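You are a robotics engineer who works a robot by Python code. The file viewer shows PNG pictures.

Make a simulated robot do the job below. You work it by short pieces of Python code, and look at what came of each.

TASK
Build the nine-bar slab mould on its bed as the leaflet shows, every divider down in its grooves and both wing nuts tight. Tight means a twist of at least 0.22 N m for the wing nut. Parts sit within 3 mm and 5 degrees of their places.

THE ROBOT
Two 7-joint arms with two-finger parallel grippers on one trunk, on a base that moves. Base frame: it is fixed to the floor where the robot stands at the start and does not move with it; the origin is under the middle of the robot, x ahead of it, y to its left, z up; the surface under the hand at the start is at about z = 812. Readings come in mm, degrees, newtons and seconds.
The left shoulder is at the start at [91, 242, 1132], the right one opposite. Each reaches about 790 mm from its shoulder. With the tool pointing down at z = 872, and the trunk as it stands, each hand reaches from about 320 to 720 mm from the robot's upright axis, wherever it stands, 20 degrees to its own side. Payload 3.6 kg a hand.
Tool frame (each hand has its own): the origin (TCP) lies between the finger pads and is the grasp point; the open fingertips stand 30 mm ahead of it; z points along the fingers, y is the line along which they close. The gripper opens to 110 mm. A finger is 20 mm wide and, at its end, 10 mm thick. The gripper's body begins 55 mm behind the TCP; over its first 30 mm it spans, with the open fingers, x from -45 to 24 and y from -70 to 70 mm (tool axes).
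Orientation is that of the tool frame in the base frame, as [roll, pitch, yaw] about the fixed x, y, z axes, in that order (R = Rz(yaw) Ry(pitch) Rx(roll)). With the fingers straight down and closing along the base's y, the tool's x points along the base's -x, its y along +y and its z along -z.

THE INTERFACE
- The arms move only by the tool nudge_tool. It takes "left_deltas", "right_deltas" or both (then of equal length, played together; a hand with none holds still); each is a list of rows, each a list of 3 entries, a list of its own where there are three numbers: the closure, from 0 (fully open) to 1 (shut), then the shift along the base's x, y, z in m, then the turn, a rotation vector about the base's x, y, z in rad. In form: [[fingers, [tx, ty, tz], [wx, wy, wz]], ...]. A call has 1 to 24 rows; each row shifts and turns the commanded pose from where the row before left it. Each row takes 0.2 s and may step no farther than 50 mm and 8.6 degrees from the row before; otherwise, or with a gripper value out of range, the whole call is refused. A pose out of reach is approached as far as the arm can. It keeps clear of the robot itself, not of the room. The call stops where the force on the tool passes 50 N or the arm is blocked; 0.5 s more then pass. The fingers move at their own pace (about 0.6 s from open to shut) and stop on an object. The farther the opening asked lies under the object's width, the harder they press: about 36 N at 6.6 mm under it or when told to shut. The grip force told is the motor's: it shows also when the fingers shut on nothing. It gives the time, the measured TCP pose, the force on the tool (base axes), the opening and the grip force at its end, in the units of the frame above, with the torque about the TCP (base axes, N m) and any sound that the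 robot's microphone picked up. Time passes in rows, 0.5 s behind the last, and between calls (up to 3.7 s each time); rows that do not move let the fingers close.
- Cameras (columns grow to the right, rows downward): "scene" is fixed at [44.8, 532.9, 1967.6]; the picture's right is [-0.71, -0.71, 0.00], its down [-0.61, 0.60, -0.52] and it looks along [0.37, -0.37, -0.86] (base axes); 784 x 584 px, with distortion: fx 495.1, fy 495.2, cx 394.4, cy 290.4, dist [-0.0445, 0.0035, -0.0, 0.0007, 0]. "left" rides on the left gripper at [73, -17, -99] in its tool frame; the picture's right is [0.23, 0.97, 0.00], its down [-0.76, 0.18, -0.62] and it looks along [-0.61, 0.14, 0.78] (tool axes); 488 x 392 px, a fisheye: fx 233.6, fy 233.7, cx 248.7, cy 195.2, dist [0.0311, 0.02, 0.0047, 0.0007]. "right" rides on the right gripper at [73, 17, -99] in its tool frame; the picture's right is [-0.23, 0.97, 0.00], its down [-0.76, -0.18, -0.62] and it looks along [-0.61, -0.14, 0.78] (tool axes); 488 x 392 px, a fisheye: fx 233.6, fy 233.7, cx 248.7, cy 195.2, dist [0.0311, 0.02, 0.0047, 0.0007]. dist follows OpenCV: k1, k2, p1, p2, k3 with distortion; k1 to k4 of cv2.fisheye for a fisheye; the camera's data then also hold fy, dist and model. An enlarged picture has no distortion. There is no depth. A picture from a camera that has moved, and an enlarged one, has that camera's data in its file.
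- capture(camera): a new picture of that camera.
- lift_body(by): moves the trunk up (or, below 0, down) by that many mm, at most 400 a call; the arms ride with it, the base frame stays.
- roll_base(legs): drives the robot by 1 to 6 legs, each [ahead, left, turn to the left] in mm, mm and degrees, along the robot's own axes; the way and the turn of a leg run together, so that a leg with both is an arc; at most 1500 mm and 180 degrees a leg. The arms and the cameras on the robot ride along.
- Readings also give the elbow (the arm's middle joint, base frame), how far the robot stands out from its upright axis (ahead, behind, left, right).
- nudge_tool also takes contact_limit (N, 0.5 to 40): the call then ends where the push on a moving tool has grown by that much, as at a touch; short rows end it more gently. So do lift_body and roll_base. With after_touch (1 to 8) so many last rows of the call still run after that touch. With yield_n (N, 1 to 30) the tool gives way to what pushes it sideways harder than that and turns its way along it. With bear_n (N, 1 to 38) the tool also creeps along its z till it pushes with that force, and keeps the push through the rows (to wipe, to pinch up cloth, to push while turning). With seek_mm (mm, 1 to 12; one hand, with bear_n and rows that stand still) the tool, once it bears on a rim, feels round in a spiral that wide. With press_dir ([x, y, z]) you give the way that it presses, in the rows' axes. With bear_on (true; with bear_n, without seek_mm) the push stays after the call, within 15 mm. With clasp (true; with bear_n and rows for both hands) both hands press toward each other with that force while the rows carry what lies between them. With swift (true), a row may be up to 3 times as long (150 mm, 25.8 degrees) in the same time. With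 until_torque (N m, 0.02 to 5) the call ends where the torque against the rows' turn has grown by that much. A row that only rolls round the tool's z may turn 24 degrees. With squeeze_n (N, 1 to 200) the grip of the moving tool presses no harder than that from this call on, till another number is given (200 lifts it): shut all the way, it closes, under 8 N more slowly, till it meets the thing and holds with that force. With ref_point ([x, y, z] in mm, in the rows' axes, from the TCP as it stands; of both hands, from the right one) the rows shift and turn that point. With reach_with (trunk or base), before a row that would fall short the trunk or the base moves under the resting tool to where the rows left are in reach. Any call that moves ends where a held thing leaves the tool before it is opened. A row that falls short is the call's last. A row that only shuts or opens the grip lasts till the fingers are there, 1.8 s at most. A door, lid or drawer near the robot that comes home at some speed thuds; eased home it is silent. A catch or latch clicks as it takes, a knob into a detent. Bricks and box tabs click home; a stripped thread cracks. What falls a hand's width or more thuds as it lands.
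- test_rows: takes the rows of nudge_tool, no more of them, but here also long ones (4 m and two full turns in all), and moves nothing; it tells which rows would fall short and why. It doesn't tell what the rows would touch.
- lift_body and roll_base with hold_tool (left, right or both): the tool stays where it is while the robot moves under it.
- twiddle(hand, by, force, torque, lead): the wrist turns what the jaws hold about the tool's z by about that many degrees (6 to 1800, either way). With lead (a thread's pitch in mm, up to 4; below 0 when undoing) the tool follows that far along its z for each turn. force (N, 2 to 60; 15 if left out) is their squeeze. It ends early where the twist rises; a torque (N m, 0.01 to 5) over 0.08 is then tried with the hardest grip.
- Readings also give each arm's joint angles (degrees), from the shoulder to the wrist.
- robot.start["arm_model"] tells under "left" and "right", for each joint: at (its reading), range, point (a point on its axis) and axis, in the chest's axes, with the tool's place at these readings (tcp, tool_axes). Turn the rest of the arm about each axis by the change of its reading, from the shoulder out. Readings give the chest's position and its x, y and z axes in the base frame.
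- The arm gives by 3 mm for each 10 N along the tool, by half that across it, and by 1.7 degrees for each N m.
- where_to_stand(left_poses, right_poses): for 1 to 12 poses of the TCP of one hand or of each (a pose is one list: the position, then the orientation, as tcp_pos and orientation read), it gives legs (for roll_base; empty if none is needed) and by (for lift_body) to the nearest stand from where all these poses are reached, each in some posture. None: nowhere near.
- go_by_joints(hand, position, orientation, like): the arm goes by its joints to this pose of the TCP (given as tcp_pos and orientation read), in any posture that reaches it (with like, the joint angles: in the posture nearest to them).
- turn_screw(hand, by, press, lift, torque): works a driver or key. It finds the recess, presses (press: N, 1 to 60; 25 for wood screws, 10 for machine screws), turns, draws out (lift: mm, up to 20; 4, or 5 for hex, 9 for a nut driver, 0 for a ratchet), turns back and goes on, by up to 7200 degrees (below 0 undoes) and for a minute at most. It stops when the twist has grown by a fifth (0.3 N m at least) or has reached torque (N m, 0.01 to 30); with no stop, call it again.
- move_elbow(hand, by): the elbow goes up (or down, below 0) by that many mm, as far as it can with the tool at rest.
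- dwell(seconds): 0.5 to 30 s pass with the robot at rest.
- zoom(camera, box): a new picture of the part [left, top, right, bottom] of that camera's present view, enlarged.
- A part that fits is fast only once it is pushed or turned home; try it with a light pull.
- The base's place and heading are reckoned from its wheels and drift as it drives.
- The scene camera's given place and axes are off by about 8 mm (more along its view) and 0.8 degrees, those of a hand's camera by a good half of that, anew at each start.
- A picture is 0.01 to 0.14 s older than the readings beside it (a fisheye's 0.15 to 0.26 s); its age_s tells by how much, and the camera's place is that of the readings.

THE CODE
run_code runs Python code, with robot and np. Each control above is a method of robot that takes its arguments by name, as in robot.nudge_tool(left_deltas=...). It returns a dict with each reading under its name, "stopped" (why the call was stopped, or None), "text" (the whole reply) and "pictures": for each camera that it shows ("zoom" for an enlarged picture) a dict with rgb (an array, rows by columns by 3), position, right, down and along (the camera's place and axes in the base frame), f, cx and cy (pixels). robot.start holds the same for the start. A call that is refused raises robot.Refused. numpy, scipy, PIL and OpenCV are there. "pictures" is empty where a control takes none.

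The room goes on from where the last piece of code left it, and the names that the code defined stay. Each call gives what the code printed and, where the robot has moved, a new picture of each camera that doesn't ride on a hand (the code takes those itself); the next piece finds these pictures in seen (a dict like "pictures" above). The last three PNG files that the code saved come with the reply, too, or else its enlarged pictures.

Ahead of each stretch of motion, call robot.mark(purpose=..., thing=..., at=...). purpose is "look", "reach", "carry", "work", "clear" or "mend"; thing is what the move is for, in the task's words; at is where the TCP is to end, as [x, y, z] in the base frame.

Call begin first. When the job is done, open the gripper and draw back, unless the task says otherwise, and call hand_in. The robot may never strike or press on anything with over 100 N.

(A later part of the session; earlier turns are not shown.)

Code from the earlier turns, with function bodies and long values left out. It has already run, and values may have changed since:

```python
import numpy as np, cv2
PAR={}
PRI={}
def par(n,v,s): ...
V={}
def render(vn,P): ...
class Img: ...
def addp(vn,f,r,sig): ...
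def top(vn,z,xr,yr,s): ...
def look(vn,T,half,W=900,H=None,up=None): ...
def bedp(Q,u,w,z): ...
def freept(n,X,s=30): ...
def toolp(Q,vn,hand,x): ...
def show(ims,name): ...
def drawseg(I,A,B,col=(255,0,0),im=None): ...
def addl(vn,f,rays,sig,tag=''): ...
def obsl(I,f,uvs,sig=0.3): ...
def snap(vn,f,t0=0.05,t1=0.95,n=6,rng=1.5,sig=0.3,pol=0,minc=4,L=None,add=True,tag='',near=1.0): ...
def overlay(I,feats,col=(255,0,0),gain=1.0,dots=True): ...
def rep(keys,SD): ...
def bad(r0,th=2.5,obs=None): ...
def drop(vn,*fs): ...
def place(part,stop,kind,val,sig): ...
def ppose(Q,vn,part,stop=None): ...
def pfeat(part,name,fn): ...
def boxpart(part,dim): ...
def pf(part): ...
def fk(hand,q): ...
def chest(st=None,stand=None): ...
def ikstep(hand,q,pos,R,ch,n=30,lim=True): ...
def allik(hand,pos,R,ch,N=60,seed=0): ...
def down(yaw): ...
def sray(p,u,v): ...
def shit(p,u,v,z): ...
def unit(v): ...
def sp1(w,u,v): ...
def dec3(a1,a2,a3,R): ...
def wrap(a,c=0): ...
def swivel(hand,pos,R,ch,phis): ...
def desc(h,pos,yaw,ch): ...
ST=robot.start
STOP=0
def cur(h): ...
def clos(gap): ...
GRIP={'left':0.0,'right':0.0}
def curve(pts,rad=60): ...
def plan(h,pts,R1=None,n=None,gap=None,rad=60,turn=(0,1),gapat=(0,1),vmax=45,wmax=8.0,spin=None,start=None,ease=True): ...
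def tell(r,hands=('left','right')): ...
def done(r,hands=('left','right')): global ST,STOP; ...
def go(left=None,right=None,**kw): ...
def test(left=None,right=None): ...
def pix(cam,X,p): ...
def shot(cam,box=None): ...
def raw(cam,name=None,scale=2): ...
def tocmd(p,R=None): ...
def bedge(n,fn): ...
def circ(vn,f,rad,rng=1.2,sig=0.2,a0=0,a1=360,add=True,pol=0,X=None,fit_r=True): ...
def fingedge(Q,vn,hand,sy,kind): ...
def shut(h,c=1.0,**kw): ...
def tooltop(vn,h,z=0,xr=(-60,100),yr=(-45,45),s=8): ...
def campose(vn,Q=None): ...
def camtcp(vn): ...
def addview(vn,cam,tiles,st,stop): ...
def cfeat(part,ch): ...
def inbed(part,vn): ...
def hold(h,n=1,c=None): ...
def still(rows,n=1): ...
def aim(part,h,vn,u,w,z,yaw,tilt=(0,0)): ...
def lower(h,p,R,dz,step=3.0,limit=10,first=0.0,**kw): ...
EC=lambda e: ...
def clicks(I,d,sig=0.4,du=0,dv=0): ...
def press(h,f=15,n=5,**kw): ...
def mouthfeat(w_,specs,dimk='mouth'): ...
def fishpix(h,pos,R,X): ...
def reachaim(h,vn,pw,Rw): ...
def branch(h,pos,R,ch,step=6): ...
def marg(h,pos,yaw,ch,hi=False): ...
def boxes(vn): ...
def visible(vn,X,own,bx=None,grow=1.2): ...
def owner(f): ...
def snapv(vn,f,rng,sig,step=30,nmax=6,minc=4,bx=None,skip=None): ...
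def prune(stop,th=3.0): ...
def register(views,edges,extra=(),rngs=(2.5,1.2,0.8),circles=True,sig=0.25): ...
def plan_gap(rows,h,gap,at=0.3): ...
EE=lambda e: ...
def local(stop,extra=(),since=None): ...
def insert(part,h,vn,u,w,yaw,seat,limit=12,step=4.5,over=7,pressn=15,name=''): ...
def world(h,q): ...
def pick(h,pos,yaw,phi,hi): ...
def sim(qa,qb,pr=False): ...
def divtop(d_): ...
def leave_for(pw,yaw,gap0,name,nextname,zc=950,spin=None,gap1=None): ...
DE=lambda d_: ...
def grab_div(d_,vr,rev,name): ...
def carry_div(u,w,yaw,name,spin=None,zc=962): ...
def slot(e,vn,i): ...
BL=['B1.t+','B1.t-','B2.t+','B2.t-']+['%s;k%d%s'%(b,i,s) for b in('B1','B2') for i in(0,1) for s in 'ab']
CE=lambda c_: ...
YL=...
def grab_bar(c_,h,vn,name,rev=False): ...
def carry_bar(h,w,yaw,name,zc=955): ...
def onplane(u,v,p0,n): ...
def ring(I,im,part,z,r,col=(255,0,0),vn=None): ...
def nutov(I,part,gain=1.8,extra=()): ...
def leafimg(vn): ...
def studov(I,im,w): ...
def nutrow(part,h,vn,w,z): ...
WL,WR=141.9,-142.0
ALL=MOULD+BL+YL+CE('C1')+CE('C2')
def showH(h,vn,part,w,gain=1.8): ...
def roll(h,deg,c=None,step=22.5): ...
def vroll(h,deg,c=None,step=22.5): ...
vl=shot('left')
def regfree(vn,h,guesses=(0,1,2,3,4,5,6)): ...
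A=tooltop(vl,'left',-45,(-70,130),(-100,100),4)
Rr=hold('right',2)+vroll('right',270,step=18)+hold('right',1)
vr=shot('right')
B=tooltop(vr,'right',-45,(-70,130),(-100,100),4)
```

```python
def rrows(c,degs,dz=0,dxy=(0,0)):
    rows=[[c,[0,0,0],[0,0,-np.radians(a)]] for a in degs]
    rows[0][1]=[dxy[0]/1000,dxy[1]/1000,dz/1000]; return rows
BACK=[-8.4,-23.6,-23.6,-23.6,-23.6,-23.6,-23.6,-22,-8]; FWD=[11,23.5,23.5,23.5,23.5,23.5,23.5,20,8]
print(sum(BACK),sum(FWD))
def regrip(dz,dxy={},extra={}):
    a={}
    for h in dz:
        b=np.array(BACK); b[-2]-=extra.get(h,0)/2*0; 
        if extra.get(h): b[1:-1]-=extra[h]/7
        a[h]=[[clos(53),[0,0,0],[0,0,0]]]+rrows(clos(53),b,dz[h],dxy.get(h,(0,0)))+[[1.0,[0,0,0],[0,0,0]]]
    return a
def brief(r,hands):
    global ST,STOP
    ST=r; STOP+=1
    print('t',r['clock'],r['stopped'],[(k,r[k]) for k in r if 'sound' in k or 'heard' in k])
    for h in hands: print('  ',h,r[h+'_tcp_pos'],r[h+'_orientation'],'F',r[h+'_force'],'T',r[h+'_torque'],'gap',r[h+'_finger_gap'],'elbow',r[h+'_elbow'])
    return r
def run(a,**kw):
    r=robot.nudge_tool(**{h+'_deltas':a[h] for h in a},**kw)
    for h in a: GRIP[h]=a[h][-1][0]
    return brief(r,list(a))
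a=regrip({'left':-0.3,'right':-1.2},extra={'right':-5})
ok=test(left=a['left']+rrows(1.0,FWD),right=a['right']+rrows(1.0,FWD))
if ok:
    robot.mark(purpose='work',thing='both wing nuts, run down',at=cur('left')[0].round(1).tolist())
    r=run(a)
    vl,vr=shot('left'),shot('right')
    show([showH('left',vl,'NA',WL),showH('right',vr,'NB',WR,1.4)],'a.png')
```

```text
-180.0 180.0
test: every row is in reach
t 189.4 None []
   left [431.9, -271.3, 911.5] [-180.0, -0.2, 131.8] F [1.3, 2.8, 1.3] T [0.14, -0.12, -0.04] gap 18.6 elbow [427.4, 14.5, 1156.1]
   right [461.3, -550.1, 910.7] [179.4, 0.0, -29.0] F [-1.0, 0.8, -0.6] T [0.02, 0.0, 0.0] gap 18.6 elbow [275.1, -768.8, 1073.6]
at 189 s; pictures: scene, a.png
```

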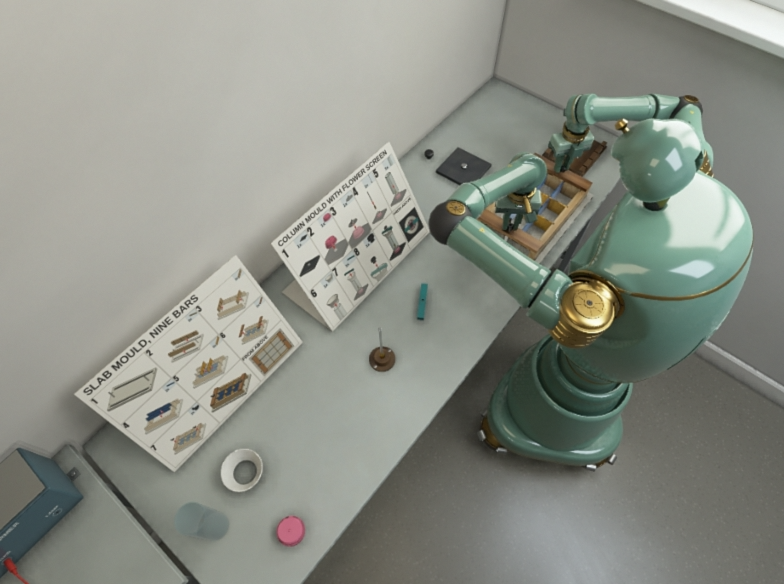

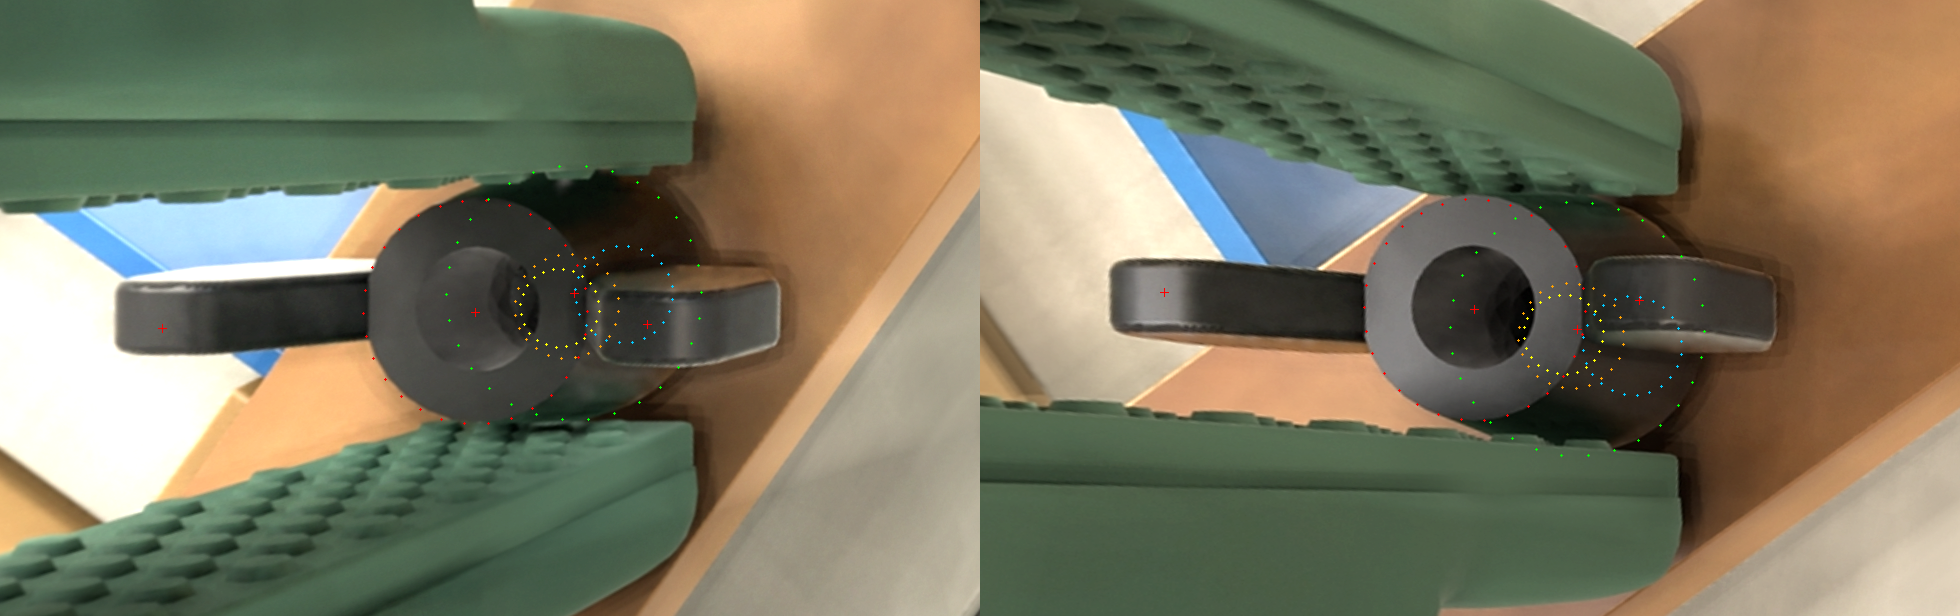

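```python
turned={'left':270,'right':270}
def cycle(hands,dz,fwd=FWD,lim=0.12,last=False):
    r=run({h:rrows(1.0,fwd) for h in hands},until_torque=lim)
    if r['stopped']: return False
    for h in hands: turned[h]+=sum(fwd)
    if any(abs(r[h+'_torque'][2])>0.1 for h in hands): return False
    if last: return True
    r=run(regrip({h:dz[h] for h in hands}))
    return not r['stopped'] and all(17<r[h+'_finger_gap']<20.5 for h in hands)
for i in range(3):
    if not cycle(['left','right'],{'left':-0.35,'right':-0.65}): print('halt'); break
print(turned)
vl,vr=shot('left'),shot('right')
regfree(vl,'left',(-2,-1,0)); regfree(vr,'right',(-2,-1,0)); print(inbed('NA',vl),inbed('NB',vr))
show([showH('left',vl,'NA',WL),showH('right',vr,'NB',WR,1.4)],'a.png')
```

```text
t 191.6 None []
   left [431.8, -270.4, 909.2] [-179.7, 0.0, -48.3] F [2.1, 0.0, 0.6] T [-0.03, 0.0, 0.03] gap 18.6 elbow [411.0, 10.2, 1032.8]
   right [464.3, -552.0, 910.6] [179.5, 0.2, 150.8] F [5.7, 1.4, 0.3] T [-0.02, -0.07, 0.01] gap 18.6 elbow [274.0, -776.9, 1098.5]
t 195.6 None []
   left [431.6, -270.2, 908.7] [179.9, 0.3, 131.9] F [2.1, 2.6, 0.8] T [0.06, -0.02, -0.02] gap 18.6 elbow [426.5, 9.3, 1163.0]
   right [461.6, -552.3, 910.4] [179.7, -0.2, -28.9] F [0.5, 1.7, 2.0] T [0.16, -0.11, -0.01] gap 18.6 elbow [275.4, -768.8, 1076.3]
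t 198.2 None []
   left [431.1, -270.2, 908.4] [-179.9, 0.4, -48.1] F [1.6, 2.2, -0.1] T [-0.05, -0.03, -0.01] gap 18.6 elbow [410.7, 9.0, 1035.0]
   right [463.2, -553.6, 909.9] [179.4, 0.0, 150.9] F [5.3, 1.1, 0.2] T [-0.13, -0.17, 0.05] gap 18.6 elbow [272.0, -775.1, 1098.5]
t 202.4 None []
   left [430.0, -268.6, 908.8] [179.8, 0.2, 132.2] F [4.3, 0.5, -0.8] T [0.01, -0.08, 0.02] gap 18.6 elbow [427.9, 13.0, 1162.8]
   right [461.2, -552.6, 909.0] [179.5, 0.2, -28.7] F [-0.5, 3.2, 2.2] T [0.02, 0.06, 0.01] gap 18.6 elbow [270.6, -767.3, 1078.8]
t 204.6 None []
   left [432.4, -270.2, 908.2] [-179.7, -0.2, -47.8] F [3.5, -0.4, -0.4] T [-0.11, -0.05, 0.01] gap 18.6 elbow [411.7, 11.3, 1037.0]
   right [464.1, -554.3, 908.0] [179.5, 0.1, 151.2] F [8.2, 3.0, 0.2] T [-0.17, -0.17, 0.0] gap 18.6 elbow [274.4, -776.4, 1098.7]
t 208.8 None []
   left [431.8, -268.9, 908.2] [-179.9, 0.1, 131.7] F [1.1, 2.2, 1.8] T [0.03, -0.07, 0.0] gap 18.6 elbow [425.3, 11.7, 1162.0]
   right [462.7, -552.2, 908.4] [179.8, -0.3, -28.9] F [1.6, 4.0, 1.1] T [0.03, 0.03, -0.02] gap 18.6 elbow [273.0, -773.0, 1077.1]
{'left': 810.0, 'right': 810.0}
registered ['l81'] points 40 dropped 1 rms 1.08
(11, 0) [ 1.09 -1.19  0.5   0.12  0.26 -0.1 ]
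registered ['r81'] points 102 dropped 0 rms 0.92
(18, 0) [-0.06  0.53 -0.8  -0.12  0.3   0.05]
[  0.85 141.88  72.94   0.22  -0.15 125.89] [   0.02 -141.48   70.23    0.43    0.1   143.95]
at 209 s; pictures: scene, a.png
```

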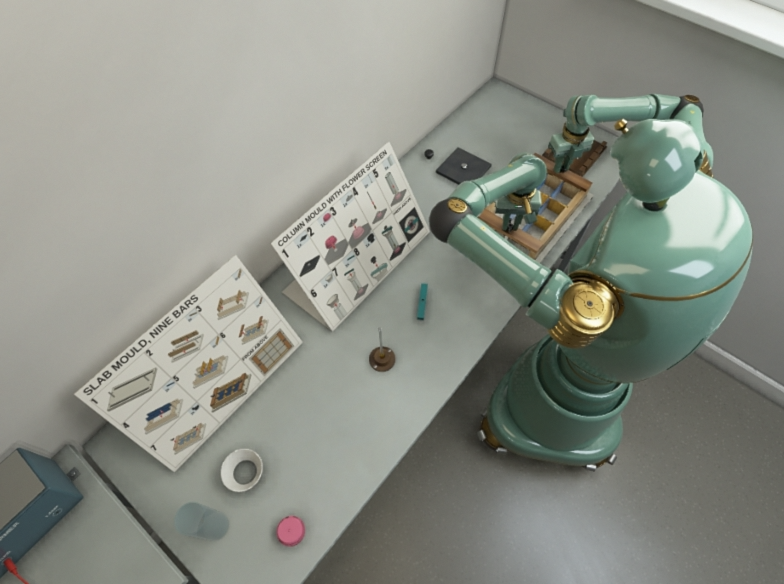

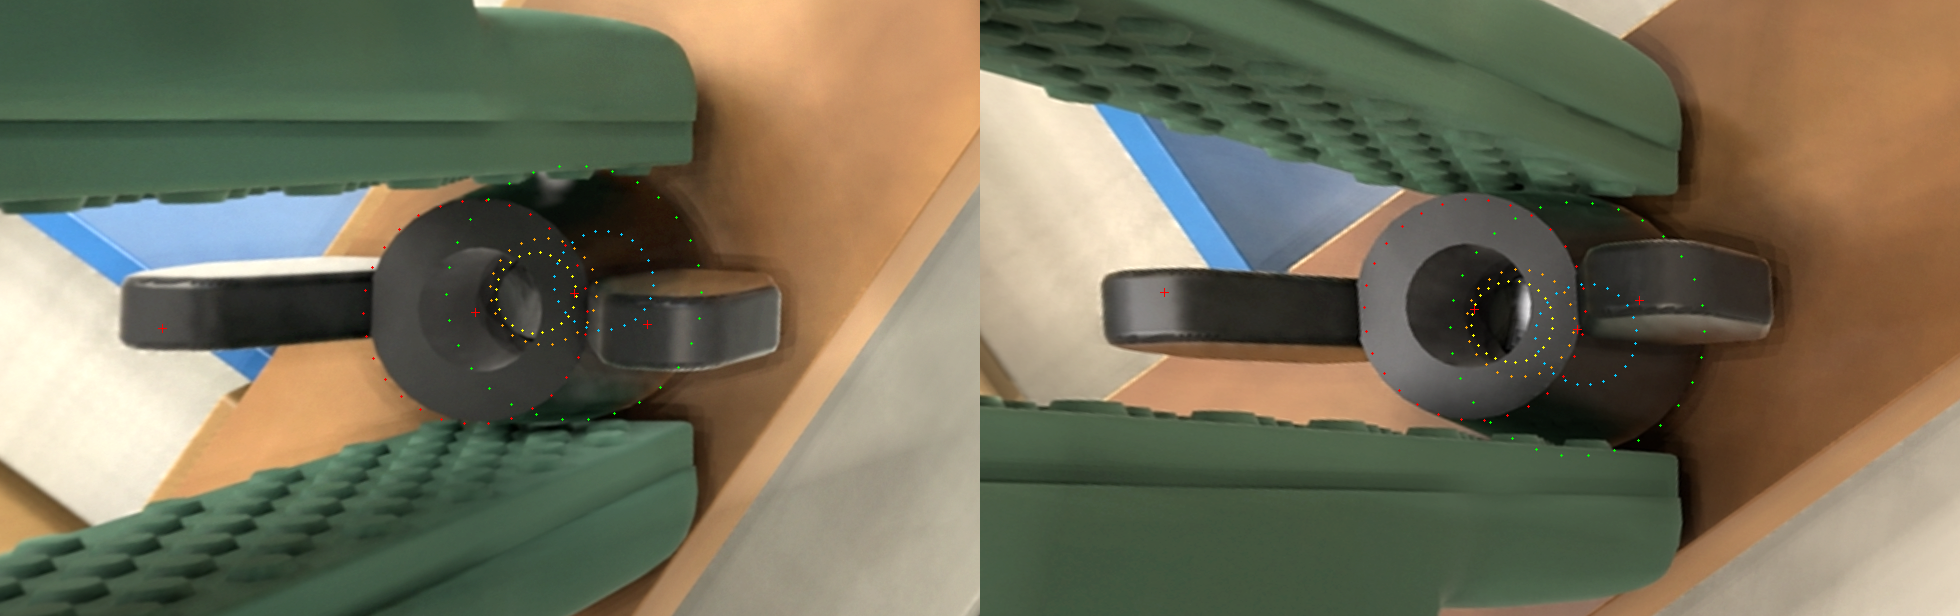

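```python
def cycle(hands,dz,fwd=FWD,lim=0.12,dxy={}):
    r=run({h:rrows(1.0,fwd) for h in hands},until_torque=lim)
    if r['stopped']: return False
    for h in hands: turned[h]+=sum(fwd)
    if any(abs(r[h+'_torque'][2])>0.09 for h in hands): return False
    r=run(regrip({h:dz[h] for h in hands},dxy))
    return not r['stopped'] and all(17<r[h+'_finger_gap']<20.5 for h in hands)
for dxy in({'left':(0.3,0.2),'right':(0.5,0.4)},{}):
    if not cycle(['left','right'],{'left':-0.35,'right':0.0},dxy=dxy): print('halt'); break
print(turned)
vl,vr=shot('left'),shot('right')
regfree(vl,'left',(0,)); regfree(vr,'right',(0,)); print(inbed('NA',vl),inbed('NB',vr))
show([showH('left',vl,'NA',WL),showH('right',vr,'NB',WR,1.4)],'a.png')
```

```text
t 211.2 None []
   left [432.8, -269.8, 907.4] [-179.8, -0.2, -48.0] F [3.1, 0.8, 0.1] T [0.0, 0.0, 0.01] gap 18.6 elbow [410.7, 10.7, 1036.5]
   right [463.6, -552.5, 906.6] [179.5, 0.2, 150.6] F [5.0, 1.1, 0.0] T [-0.02, -0.07, 0.01] gap 18.6 elbow [270.1, -774.8, 1098.8]
t 215.4 None []
   left [432.8, -269.6, 907.7] [-180.0, 0.1, 131.9] F [3.4, -0.7, 0.1] T [0.01, -0.07, 0.02] gap 18.6 elbow [428.1, 14.0, 1163.0]
   right [461.1, -551.0, 908.5] [179.4, -0.1, -29.1] F [-0.4, 2.3, 1.8] T [0.03, -0.01, 0.02] gap 18.6 elbow [274.6, -764.6, 1078.0]
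t 217.6 None []
   left [432.7, -269.6, 907.1] [-179.9, 0.1, -48.3] F [0.5, -0.6, 1.7] T [-0.03, -0.06, 0.02] gap 18.6 elbow [410.6, 15.5, 1040.8]
   right [464.0, -553.8, 907.7] [179.5, 0.1, 151.0] F [4.7, 2.0, -0.5] T [-0.12, -0.1, 0.02] gap 18.6 elbow [273.8, -774.8, 1098.3]
t 221.6 None []
   left [431.9, -269.0, 907.8] [180.0, 0.0, 132.0] F [1.5, 2.5, -0.8] T [0.21, -0.2, 0.02] gap 18.6 elbow [428.0, 11.7, 1166.6]
   right [460.3, -552.3, 907.7] [179.3, 0.0, -28.9] F [-1.5, 2.8, -0.5] T [-0.02, 0.03, -0.02] gap 18.7 elbow [272.7, -768.6, 1075.6]
{'left': 1170.0, 'right': 1170.0}
registered ['l85'] points 42 dropped 0 rms 1.11
(11, 0) [ 0.71 -0.7  -0.21  0.27  0.11 -0.08]
registered ['r85'] points 105 dropped 0 rms 0.94
(16, 0) [ 1.91  1.1  -0.46 -0.01  0.11  0.02]
[  0.67 142.38  71.82  -0.09  -0.26 126.21] [  -0.47 -141.02   69.87    0.75   -0.08  143.92]
at 222 s; pictures: scene, a.png
```

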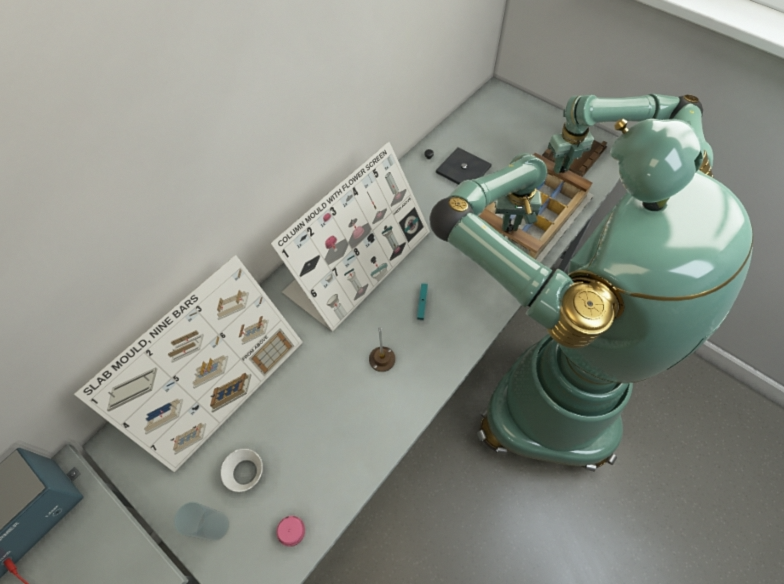

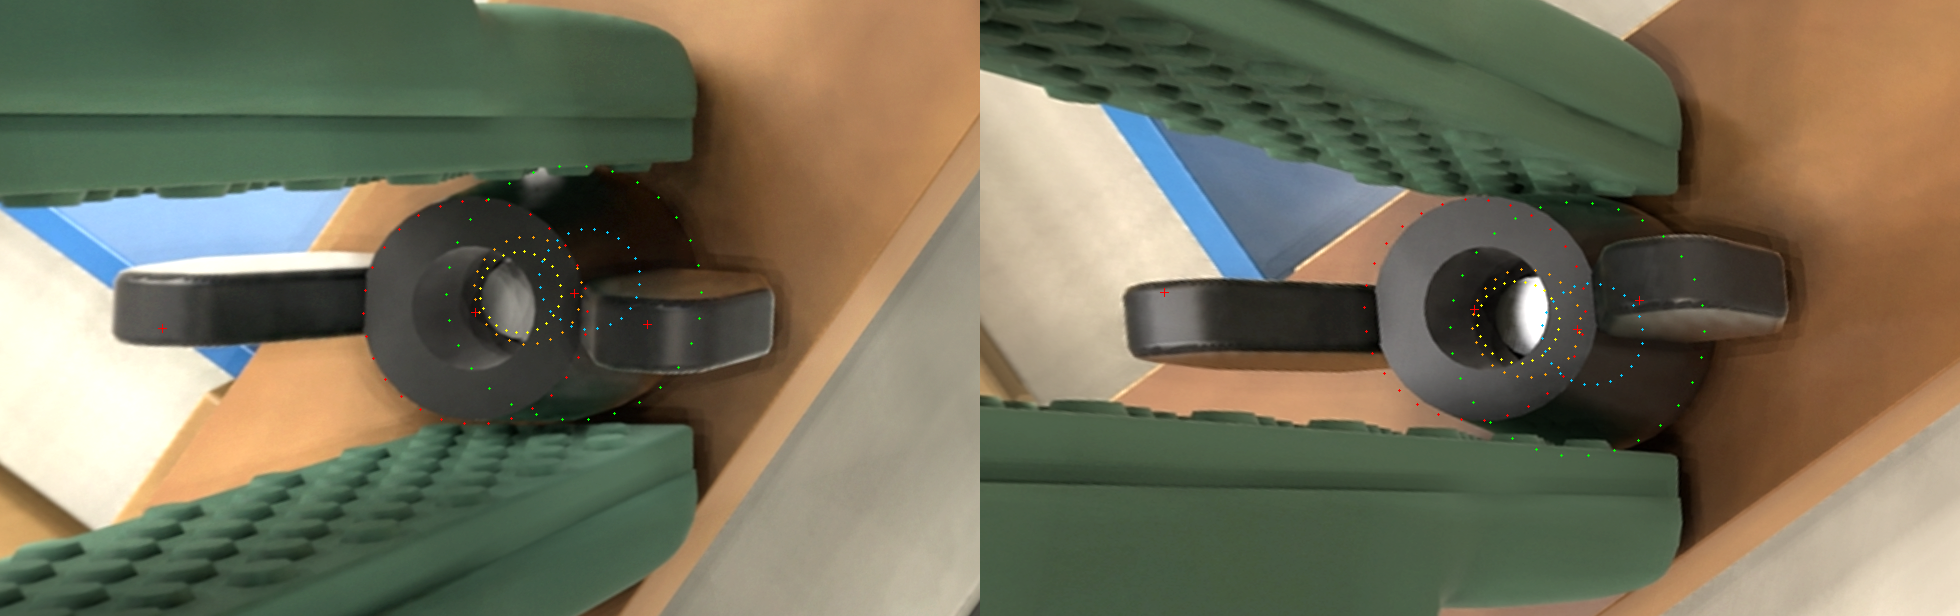

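```python
MED=[8]+[12]*13+[10,6]; print(sum(MED))
for i in range(3):
    if not cycle(['left','right'],{'left':0.0,'right':0.0},fwd=MED,lim=0.12): print('halt'); break
print(turned)
vl,vr=shot('left'),shot('right')
regfree(vl,'left',(0,1,2,3)); regfree(vr,'right',(0,1,2,3)); print(inbed('NA',vl),inbed('NB',vr))
show([showH('left',vl,'NA',WL),showH('right',vr,'NB',WR,1.4)],'a.png'); print(ST['text'])
```

```text
180
t 225.1 None []
   left [432.8, -269.7, 907.7] [-179.7, 0.3, -48.0] F [3.3, 2.4, 0.4] T [-0.01, 0.01, 0.05] gap 18.6 elbow [413.4, 12.8, 1044.2]
   right [464.0, -553.4, 906.8] [179.6, 0.2, 150.9] F [4.9, -0.9, -0.1] T [-0.13, -0.11, 0.07] gap 18.7 elbow [273.0, -775.3, 1100.4]
t 229.1 None []
   left [432.3, -269.8, 909.0] [-180.0, -0.1, 132.1] F [1.1, -1.0, 0.6] T [-0.04, 0.02, 0.03] gap 18.6 elbow [424.8, 11.3, 1170.2]
   right [461.9, -551.8, 908.6] [179.6, 0.1, -28.8] F [0.6, 2.4, 1.2] T [-0.02, 0.02, 0.02] gap 18.7 elbow [273.6, -770.7, 1076.0]
t 231.4 stopped in row 10 (left hand): the torque grew by the amount asked; the commanded pose is now the measured one []
   left [431.9, -269.7, 908.2] [-179.9, 0.0, 38.3] F [2.5, -0.1, -0.1] T [0.05, -0.04, -0.12] gap 18.6 elbow [426.7, 17.9, 1103.4]
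   right [463.5, -552.2, 906.8] [179.8, 0.2, -122.1] F [1.4, -0.2, 1.0] T [0.0, -0.07, -0.02] gap 18.5 elbow [271.8, -771.9, 1089.8]
halt
{'left': 1350.0, 'right': 1350.0}
registered ['l88'] points 48 dropped 4 rms 1.41
(22, 0) [-0.07 -1.37 -0.97 -0.06 -0.16 -0.78]
registered ['r88'] points 99 dropped 0 rms 1.17
(11, 0) [ 0.38  0.03  0.65 -0.06  0.33  0.12]
[ -0.43 140.92  71.46  -0.06  -0.08  31.81] [   0.68 -141.8    70.08    0.45    0.02   50.81]
clock: 231.4
left_tcp_pos: [431.9, -269.7, 908.2]
left_orientation: [-179.9, 0.0, 38.3]
left_force: [2.5, -0.1, -0.1]
left_torque: [0.05, -0.04, -0.12]
left_finger_gap: 18.6
left_grasp_force: 35.8
left_joint angles: [94.8, 5.2, -91.4, 104.4, 118.5, -109.0, -11.9]
left_elbow: [426.7, 17.9, 1103.4]
right_tcp_pos: [463.5, -552.2, 906.8]
right_orientation: [179.8, 0.2, -122.1]
right_force: [1.4, -0.2, 1.0]
right_torque: [0.0, -0.07, -0.02]
right_finger_gap: 18.5
right_grasp_force: 35.8
right_joint angles: [67.0, 74.5, -60.3, 127.4, 118.5, -113.0, 34.0]
right_elbow: [271.8, -771.9, 1089.8]
left joints allow a turn about the tool's z of: [190.0, -240.0]
right joints allow a turn about the tool's z of: [140.0, -230.0]
trunk travel left (down, up): [-255.0, 508.0]
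robot x, y, heading: [45.8, -251.2, 4.7]
stands out: [468.0, 293.0, 306.0, 607.0]
chest position: [115.6, -248.0, 1141.5]
chest axes: [[0.9784, 0.0774, -0.1919], [-0.0788, 0.9969, 0.0002], [0.1913, 0.0149, 0.9814]]
stopped in row 10 (left hand): the torque grew by the amount asked; the commanded pose is now the measured one
at 231 s; pictures: scene, a.png
```

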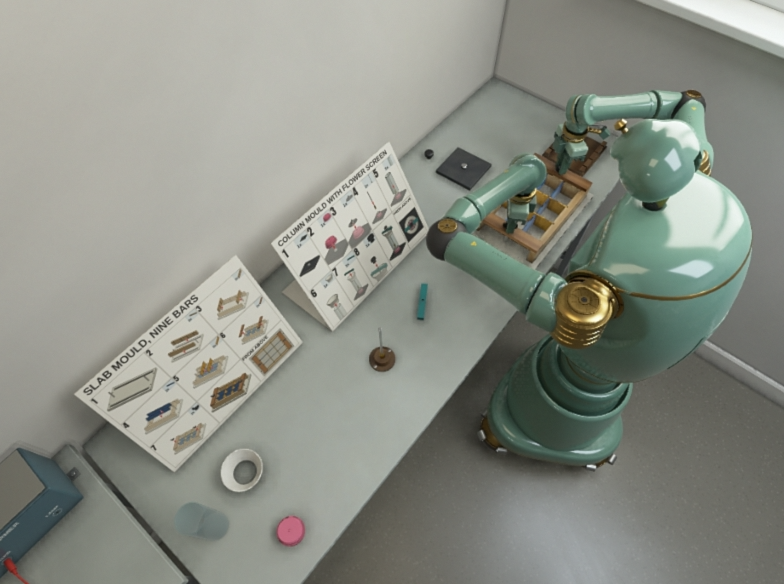

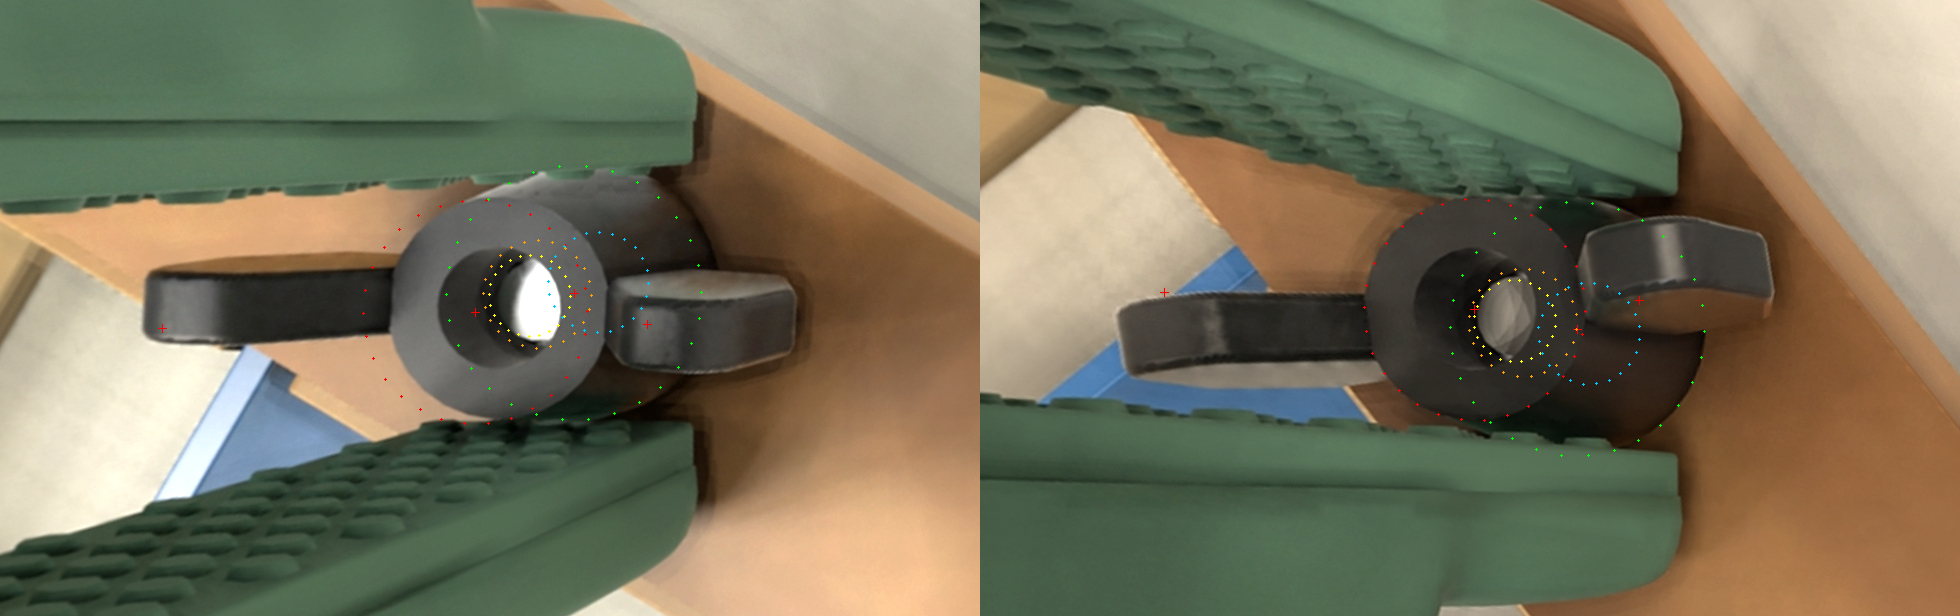

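```python
A=tooltop(vl,'left',-33,(-70,130),(-100,100),4.8); B=tooltop(vr,'right',-33,(-70,130),(-100,100),4.8)
show([overlay(A,ALL+['tipL']),overlay(B,ALL+['tipR'])],'a.png')
```

```text
at 231 s; pictures: a.png
```

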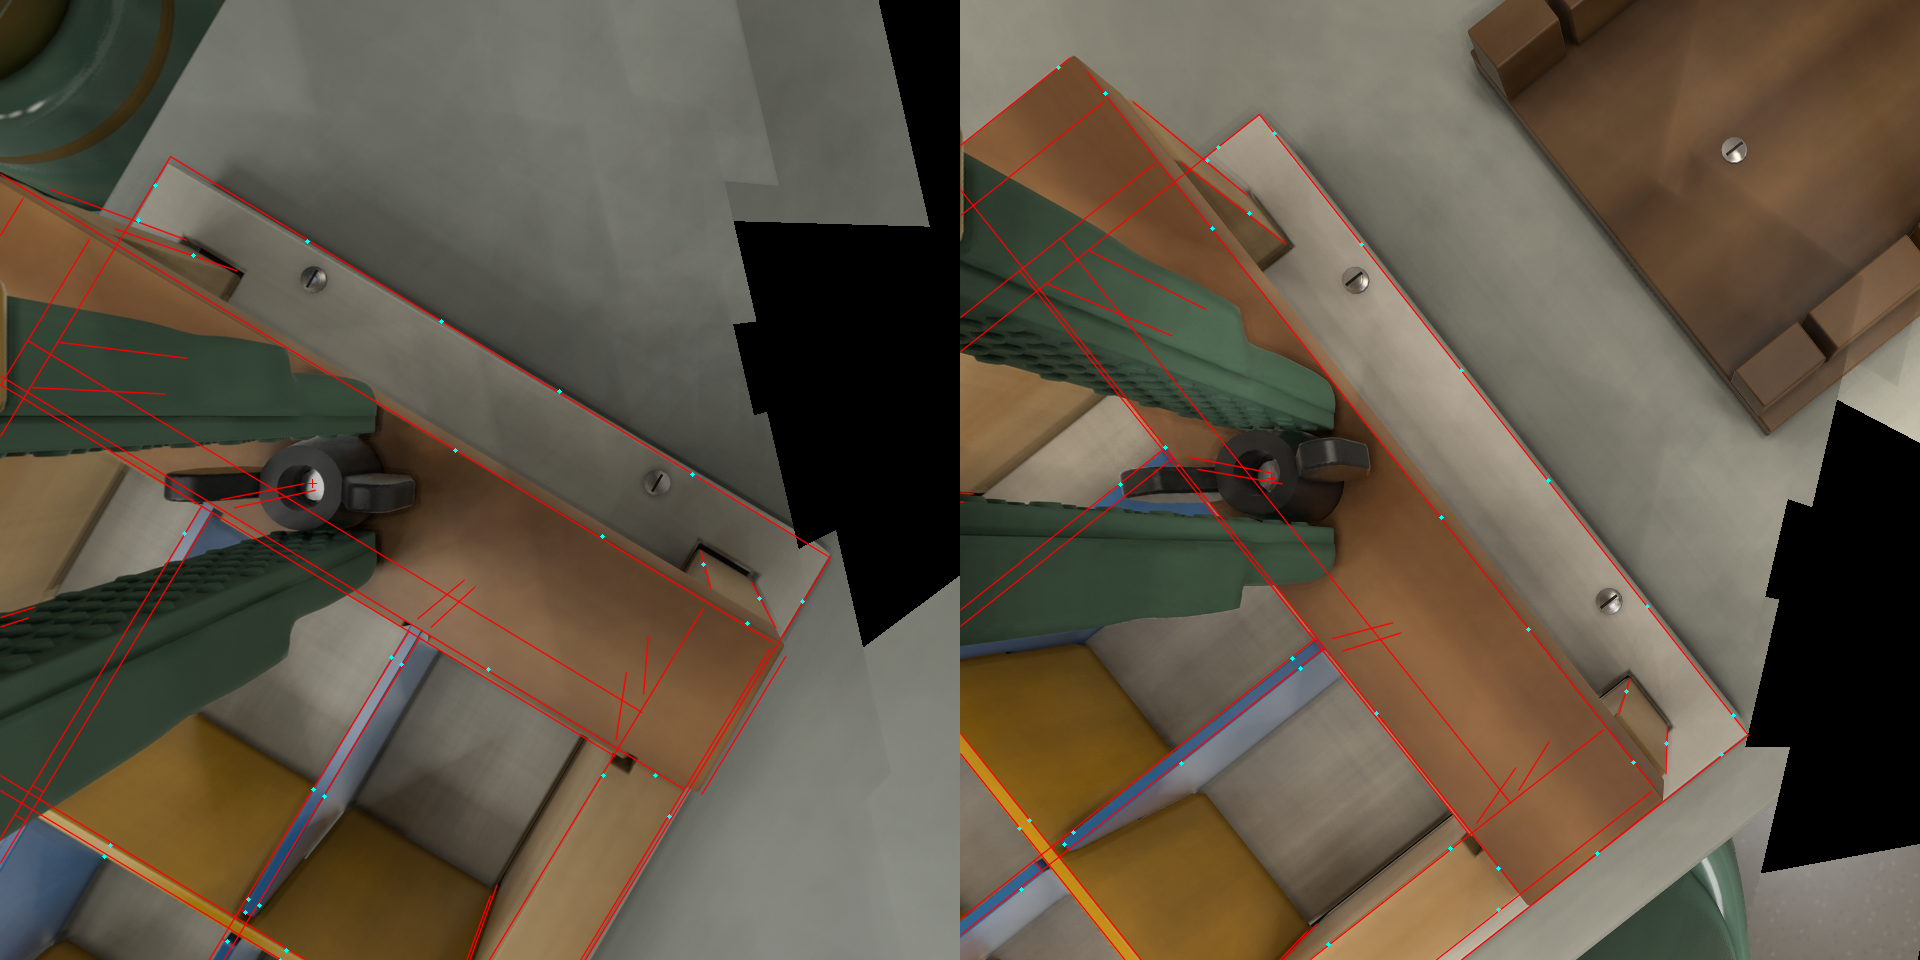

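```python
robot.mark(purpose='work',thing='left wing nut, tightened',at=cur('left')[0].round(1).tolist())
r=run({'left':rrows(1.0,[3]*6)},until_torque=0.55)
vl=shot('left',(160,90,330,240)); show([showH('left',vl,'NA',WL)],'a.png')
```

```text
t 232.9 None []
   left [432.0, -269.5, 908.2] [-179.9, 0.2, 20.8] F [0.0, 1.9, 2.7] T [0.0, -0.01, 0.26] gap 18.6 elbow [423.0, 16.9, 1091.0]
at 233 s; pictures: scene, a.png
```

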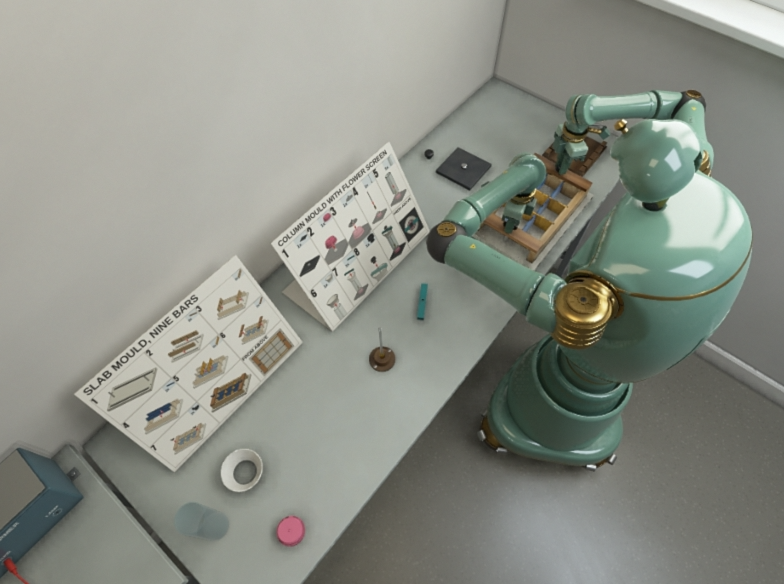

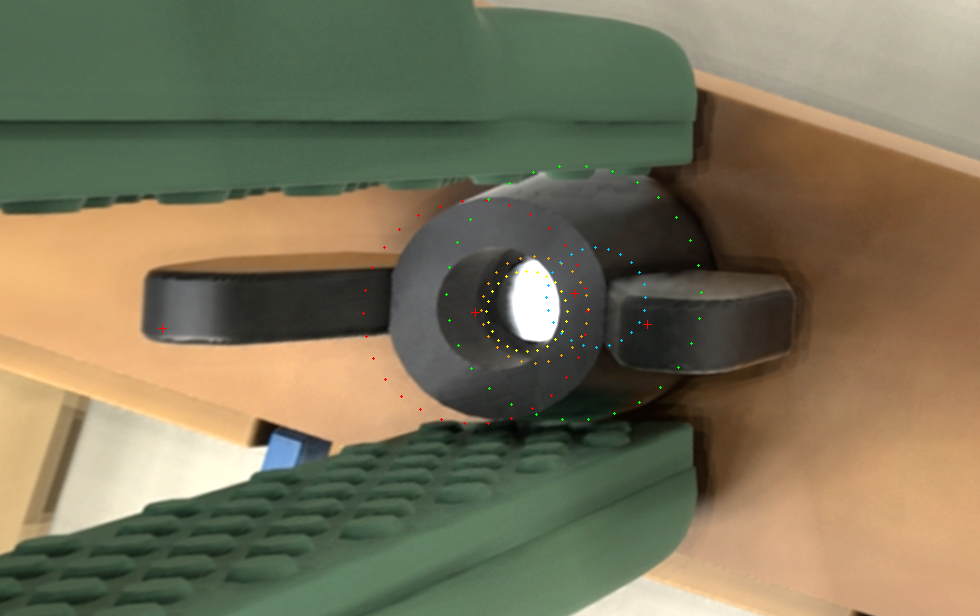

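```python
r=run({'left':rrows(1.0,[3]*5)},until_torque=0.22)
vl=shot('left',(160,90,330,240)); show([showH('left',vl,'NA',WL)],'a.png')
```

```text
t 234.2 None []
   left [429.7, -270.8, 908.1] [-179.8, -0.1, 5.6] F [-1.0, 3.2, 0.9] T [0.14, 0.05, 0.2] gap 18.6 elbow [422.7, 17.9, 1081.8]
at 234 s; pictures: scene, a.png
```

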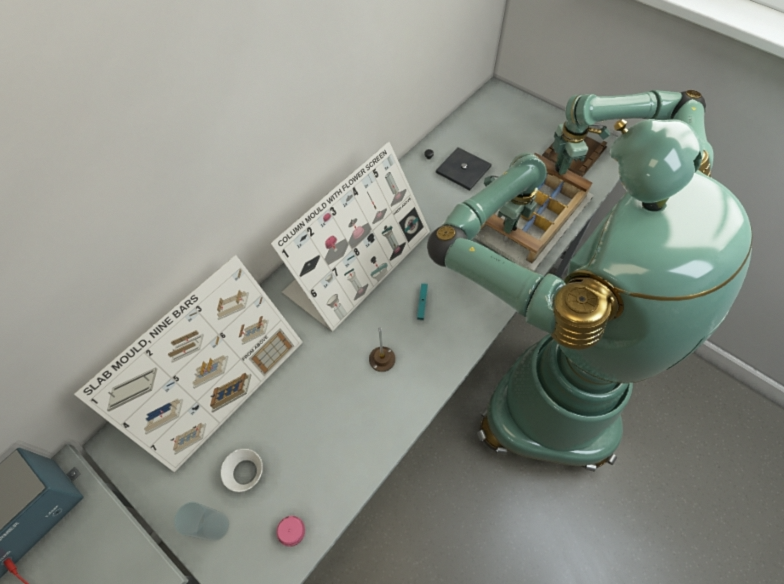

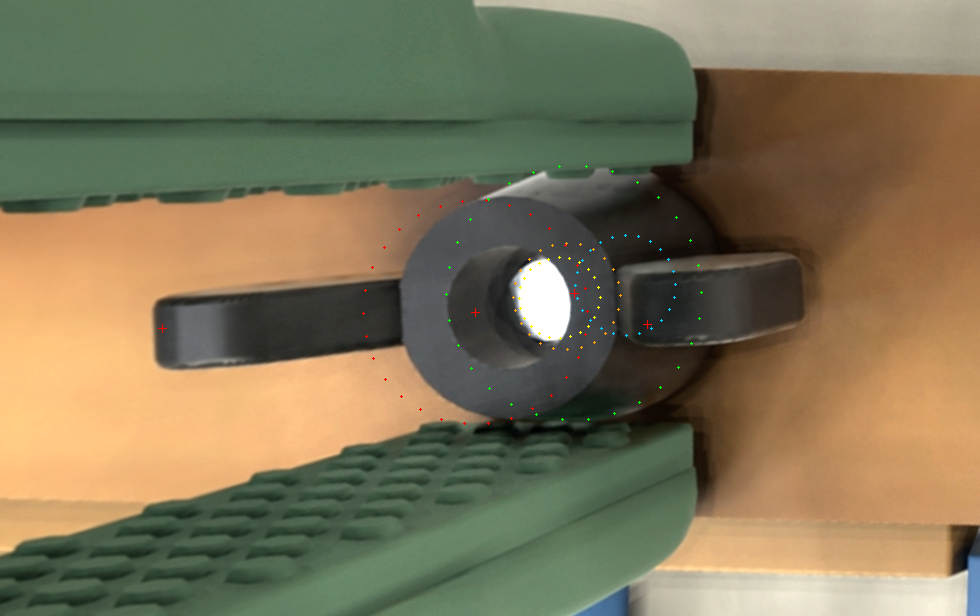

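```python
r=run({'left':rrows(1.0,[3]*22)},until_torque=0.18)
vl=shot('left',(160,90,330,240)); show([showH('left',vl,'NA',WL)],'a.png')
```

```text
t 237.2 stopped in row 10 (left hand): the torque grew by the amount asked; the commanded pose is now the measured one []
   left [431.0, -269.8, 910.4] [-179.7, 0.4, -22.2] F [-2.3, 1.1, -1.2] T [0.09, 0.05, -0.02] gap 16.6 elbow [419.4, 15.0, 1069.2]
at 237 s; pictures: scene, a.png
```

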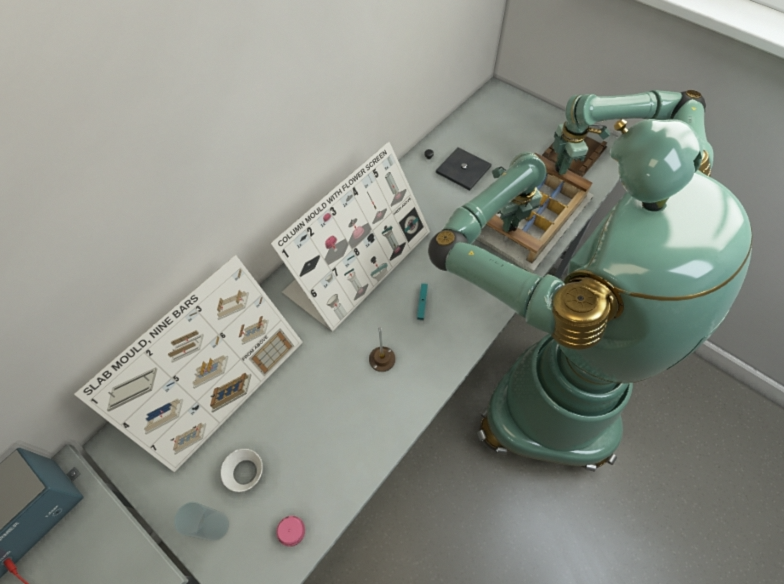

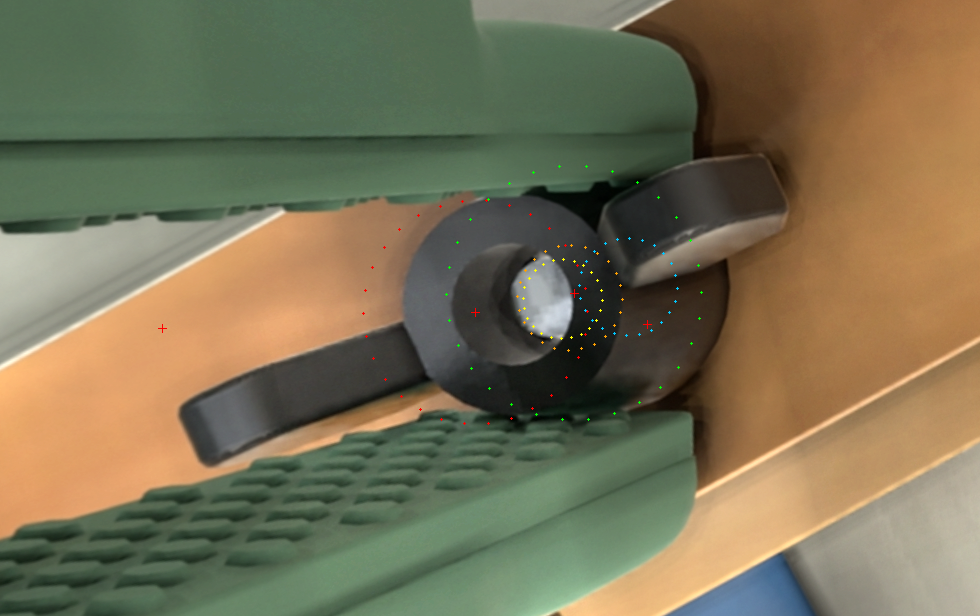

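```python
robot.mark(purpose='work',thing='right wing nut, tightened',at=cur('right')[0].round(1).tolist())
rows=rrows(1.0,[5]*20)
if test(right=rows):
    r=run({'right':rows},until_torque=0.16)
    vr=shot('right',(160,90,330,240)); show([showH('right',vr,'NB',WR,1.5)],'a.png')
```

```text
test: every row is in reach
t 239.8 stopped in row 7 (right hand): the torque grew by the amount asked; the commanded pose is now the measured one []
   right [463.0, -552.6, 906.8] [179.8, 0.0, -148.1] F [-1.1, 0.0, -0.8] T [-0.01, 0.02, -0.15] gap 17.5 elbow [278.0, -772.3, 1092.7]
at 240 s; pictures: scene, a.png
```

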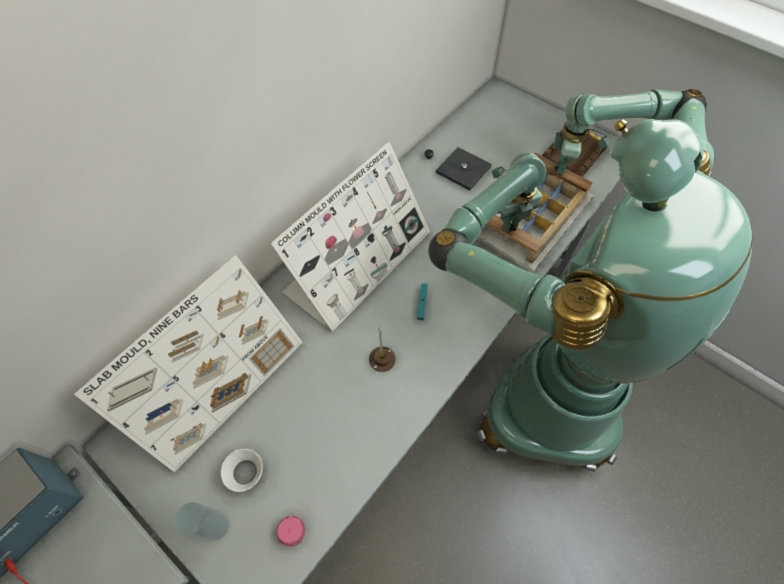

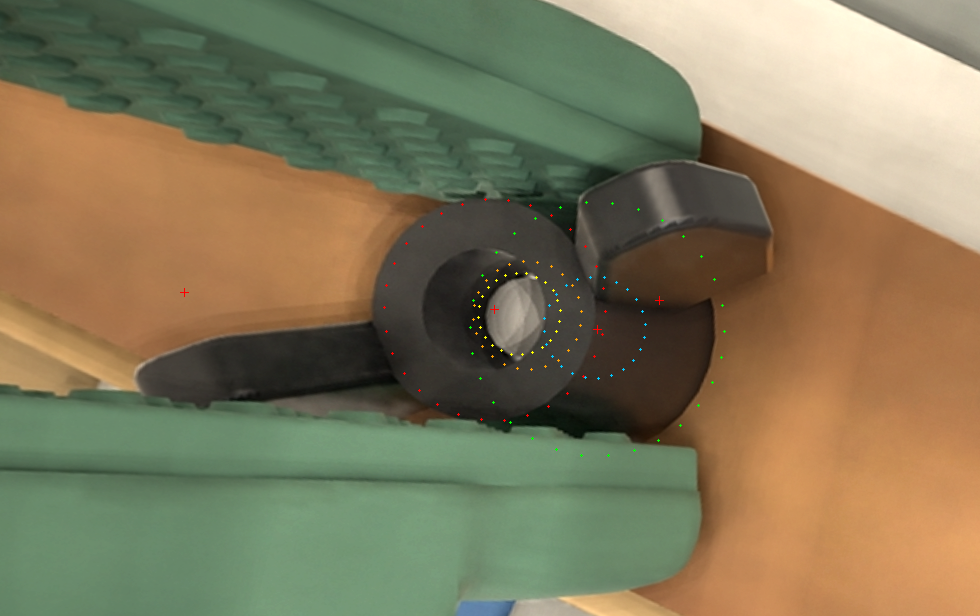

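```python
r=run({'right':rrows(1.0,[3]*7)},until_torque=0.56)
vr=shot('right',(160,90,330,240)); show([showH('right',vr,'NB',WR,1.5)],'a.png')
```

```text
t 242.3 None []
   right [463.1, -552.5, 906.7] [179.8, -0.2, -168.0] F [-1.2, 0.3, -0.8] T [-0.06, 0.03, 0.35] gap 17.5 elbow [272.6, -770.9, 1093.1]
at 242 s; pictures: scene, a.png
```

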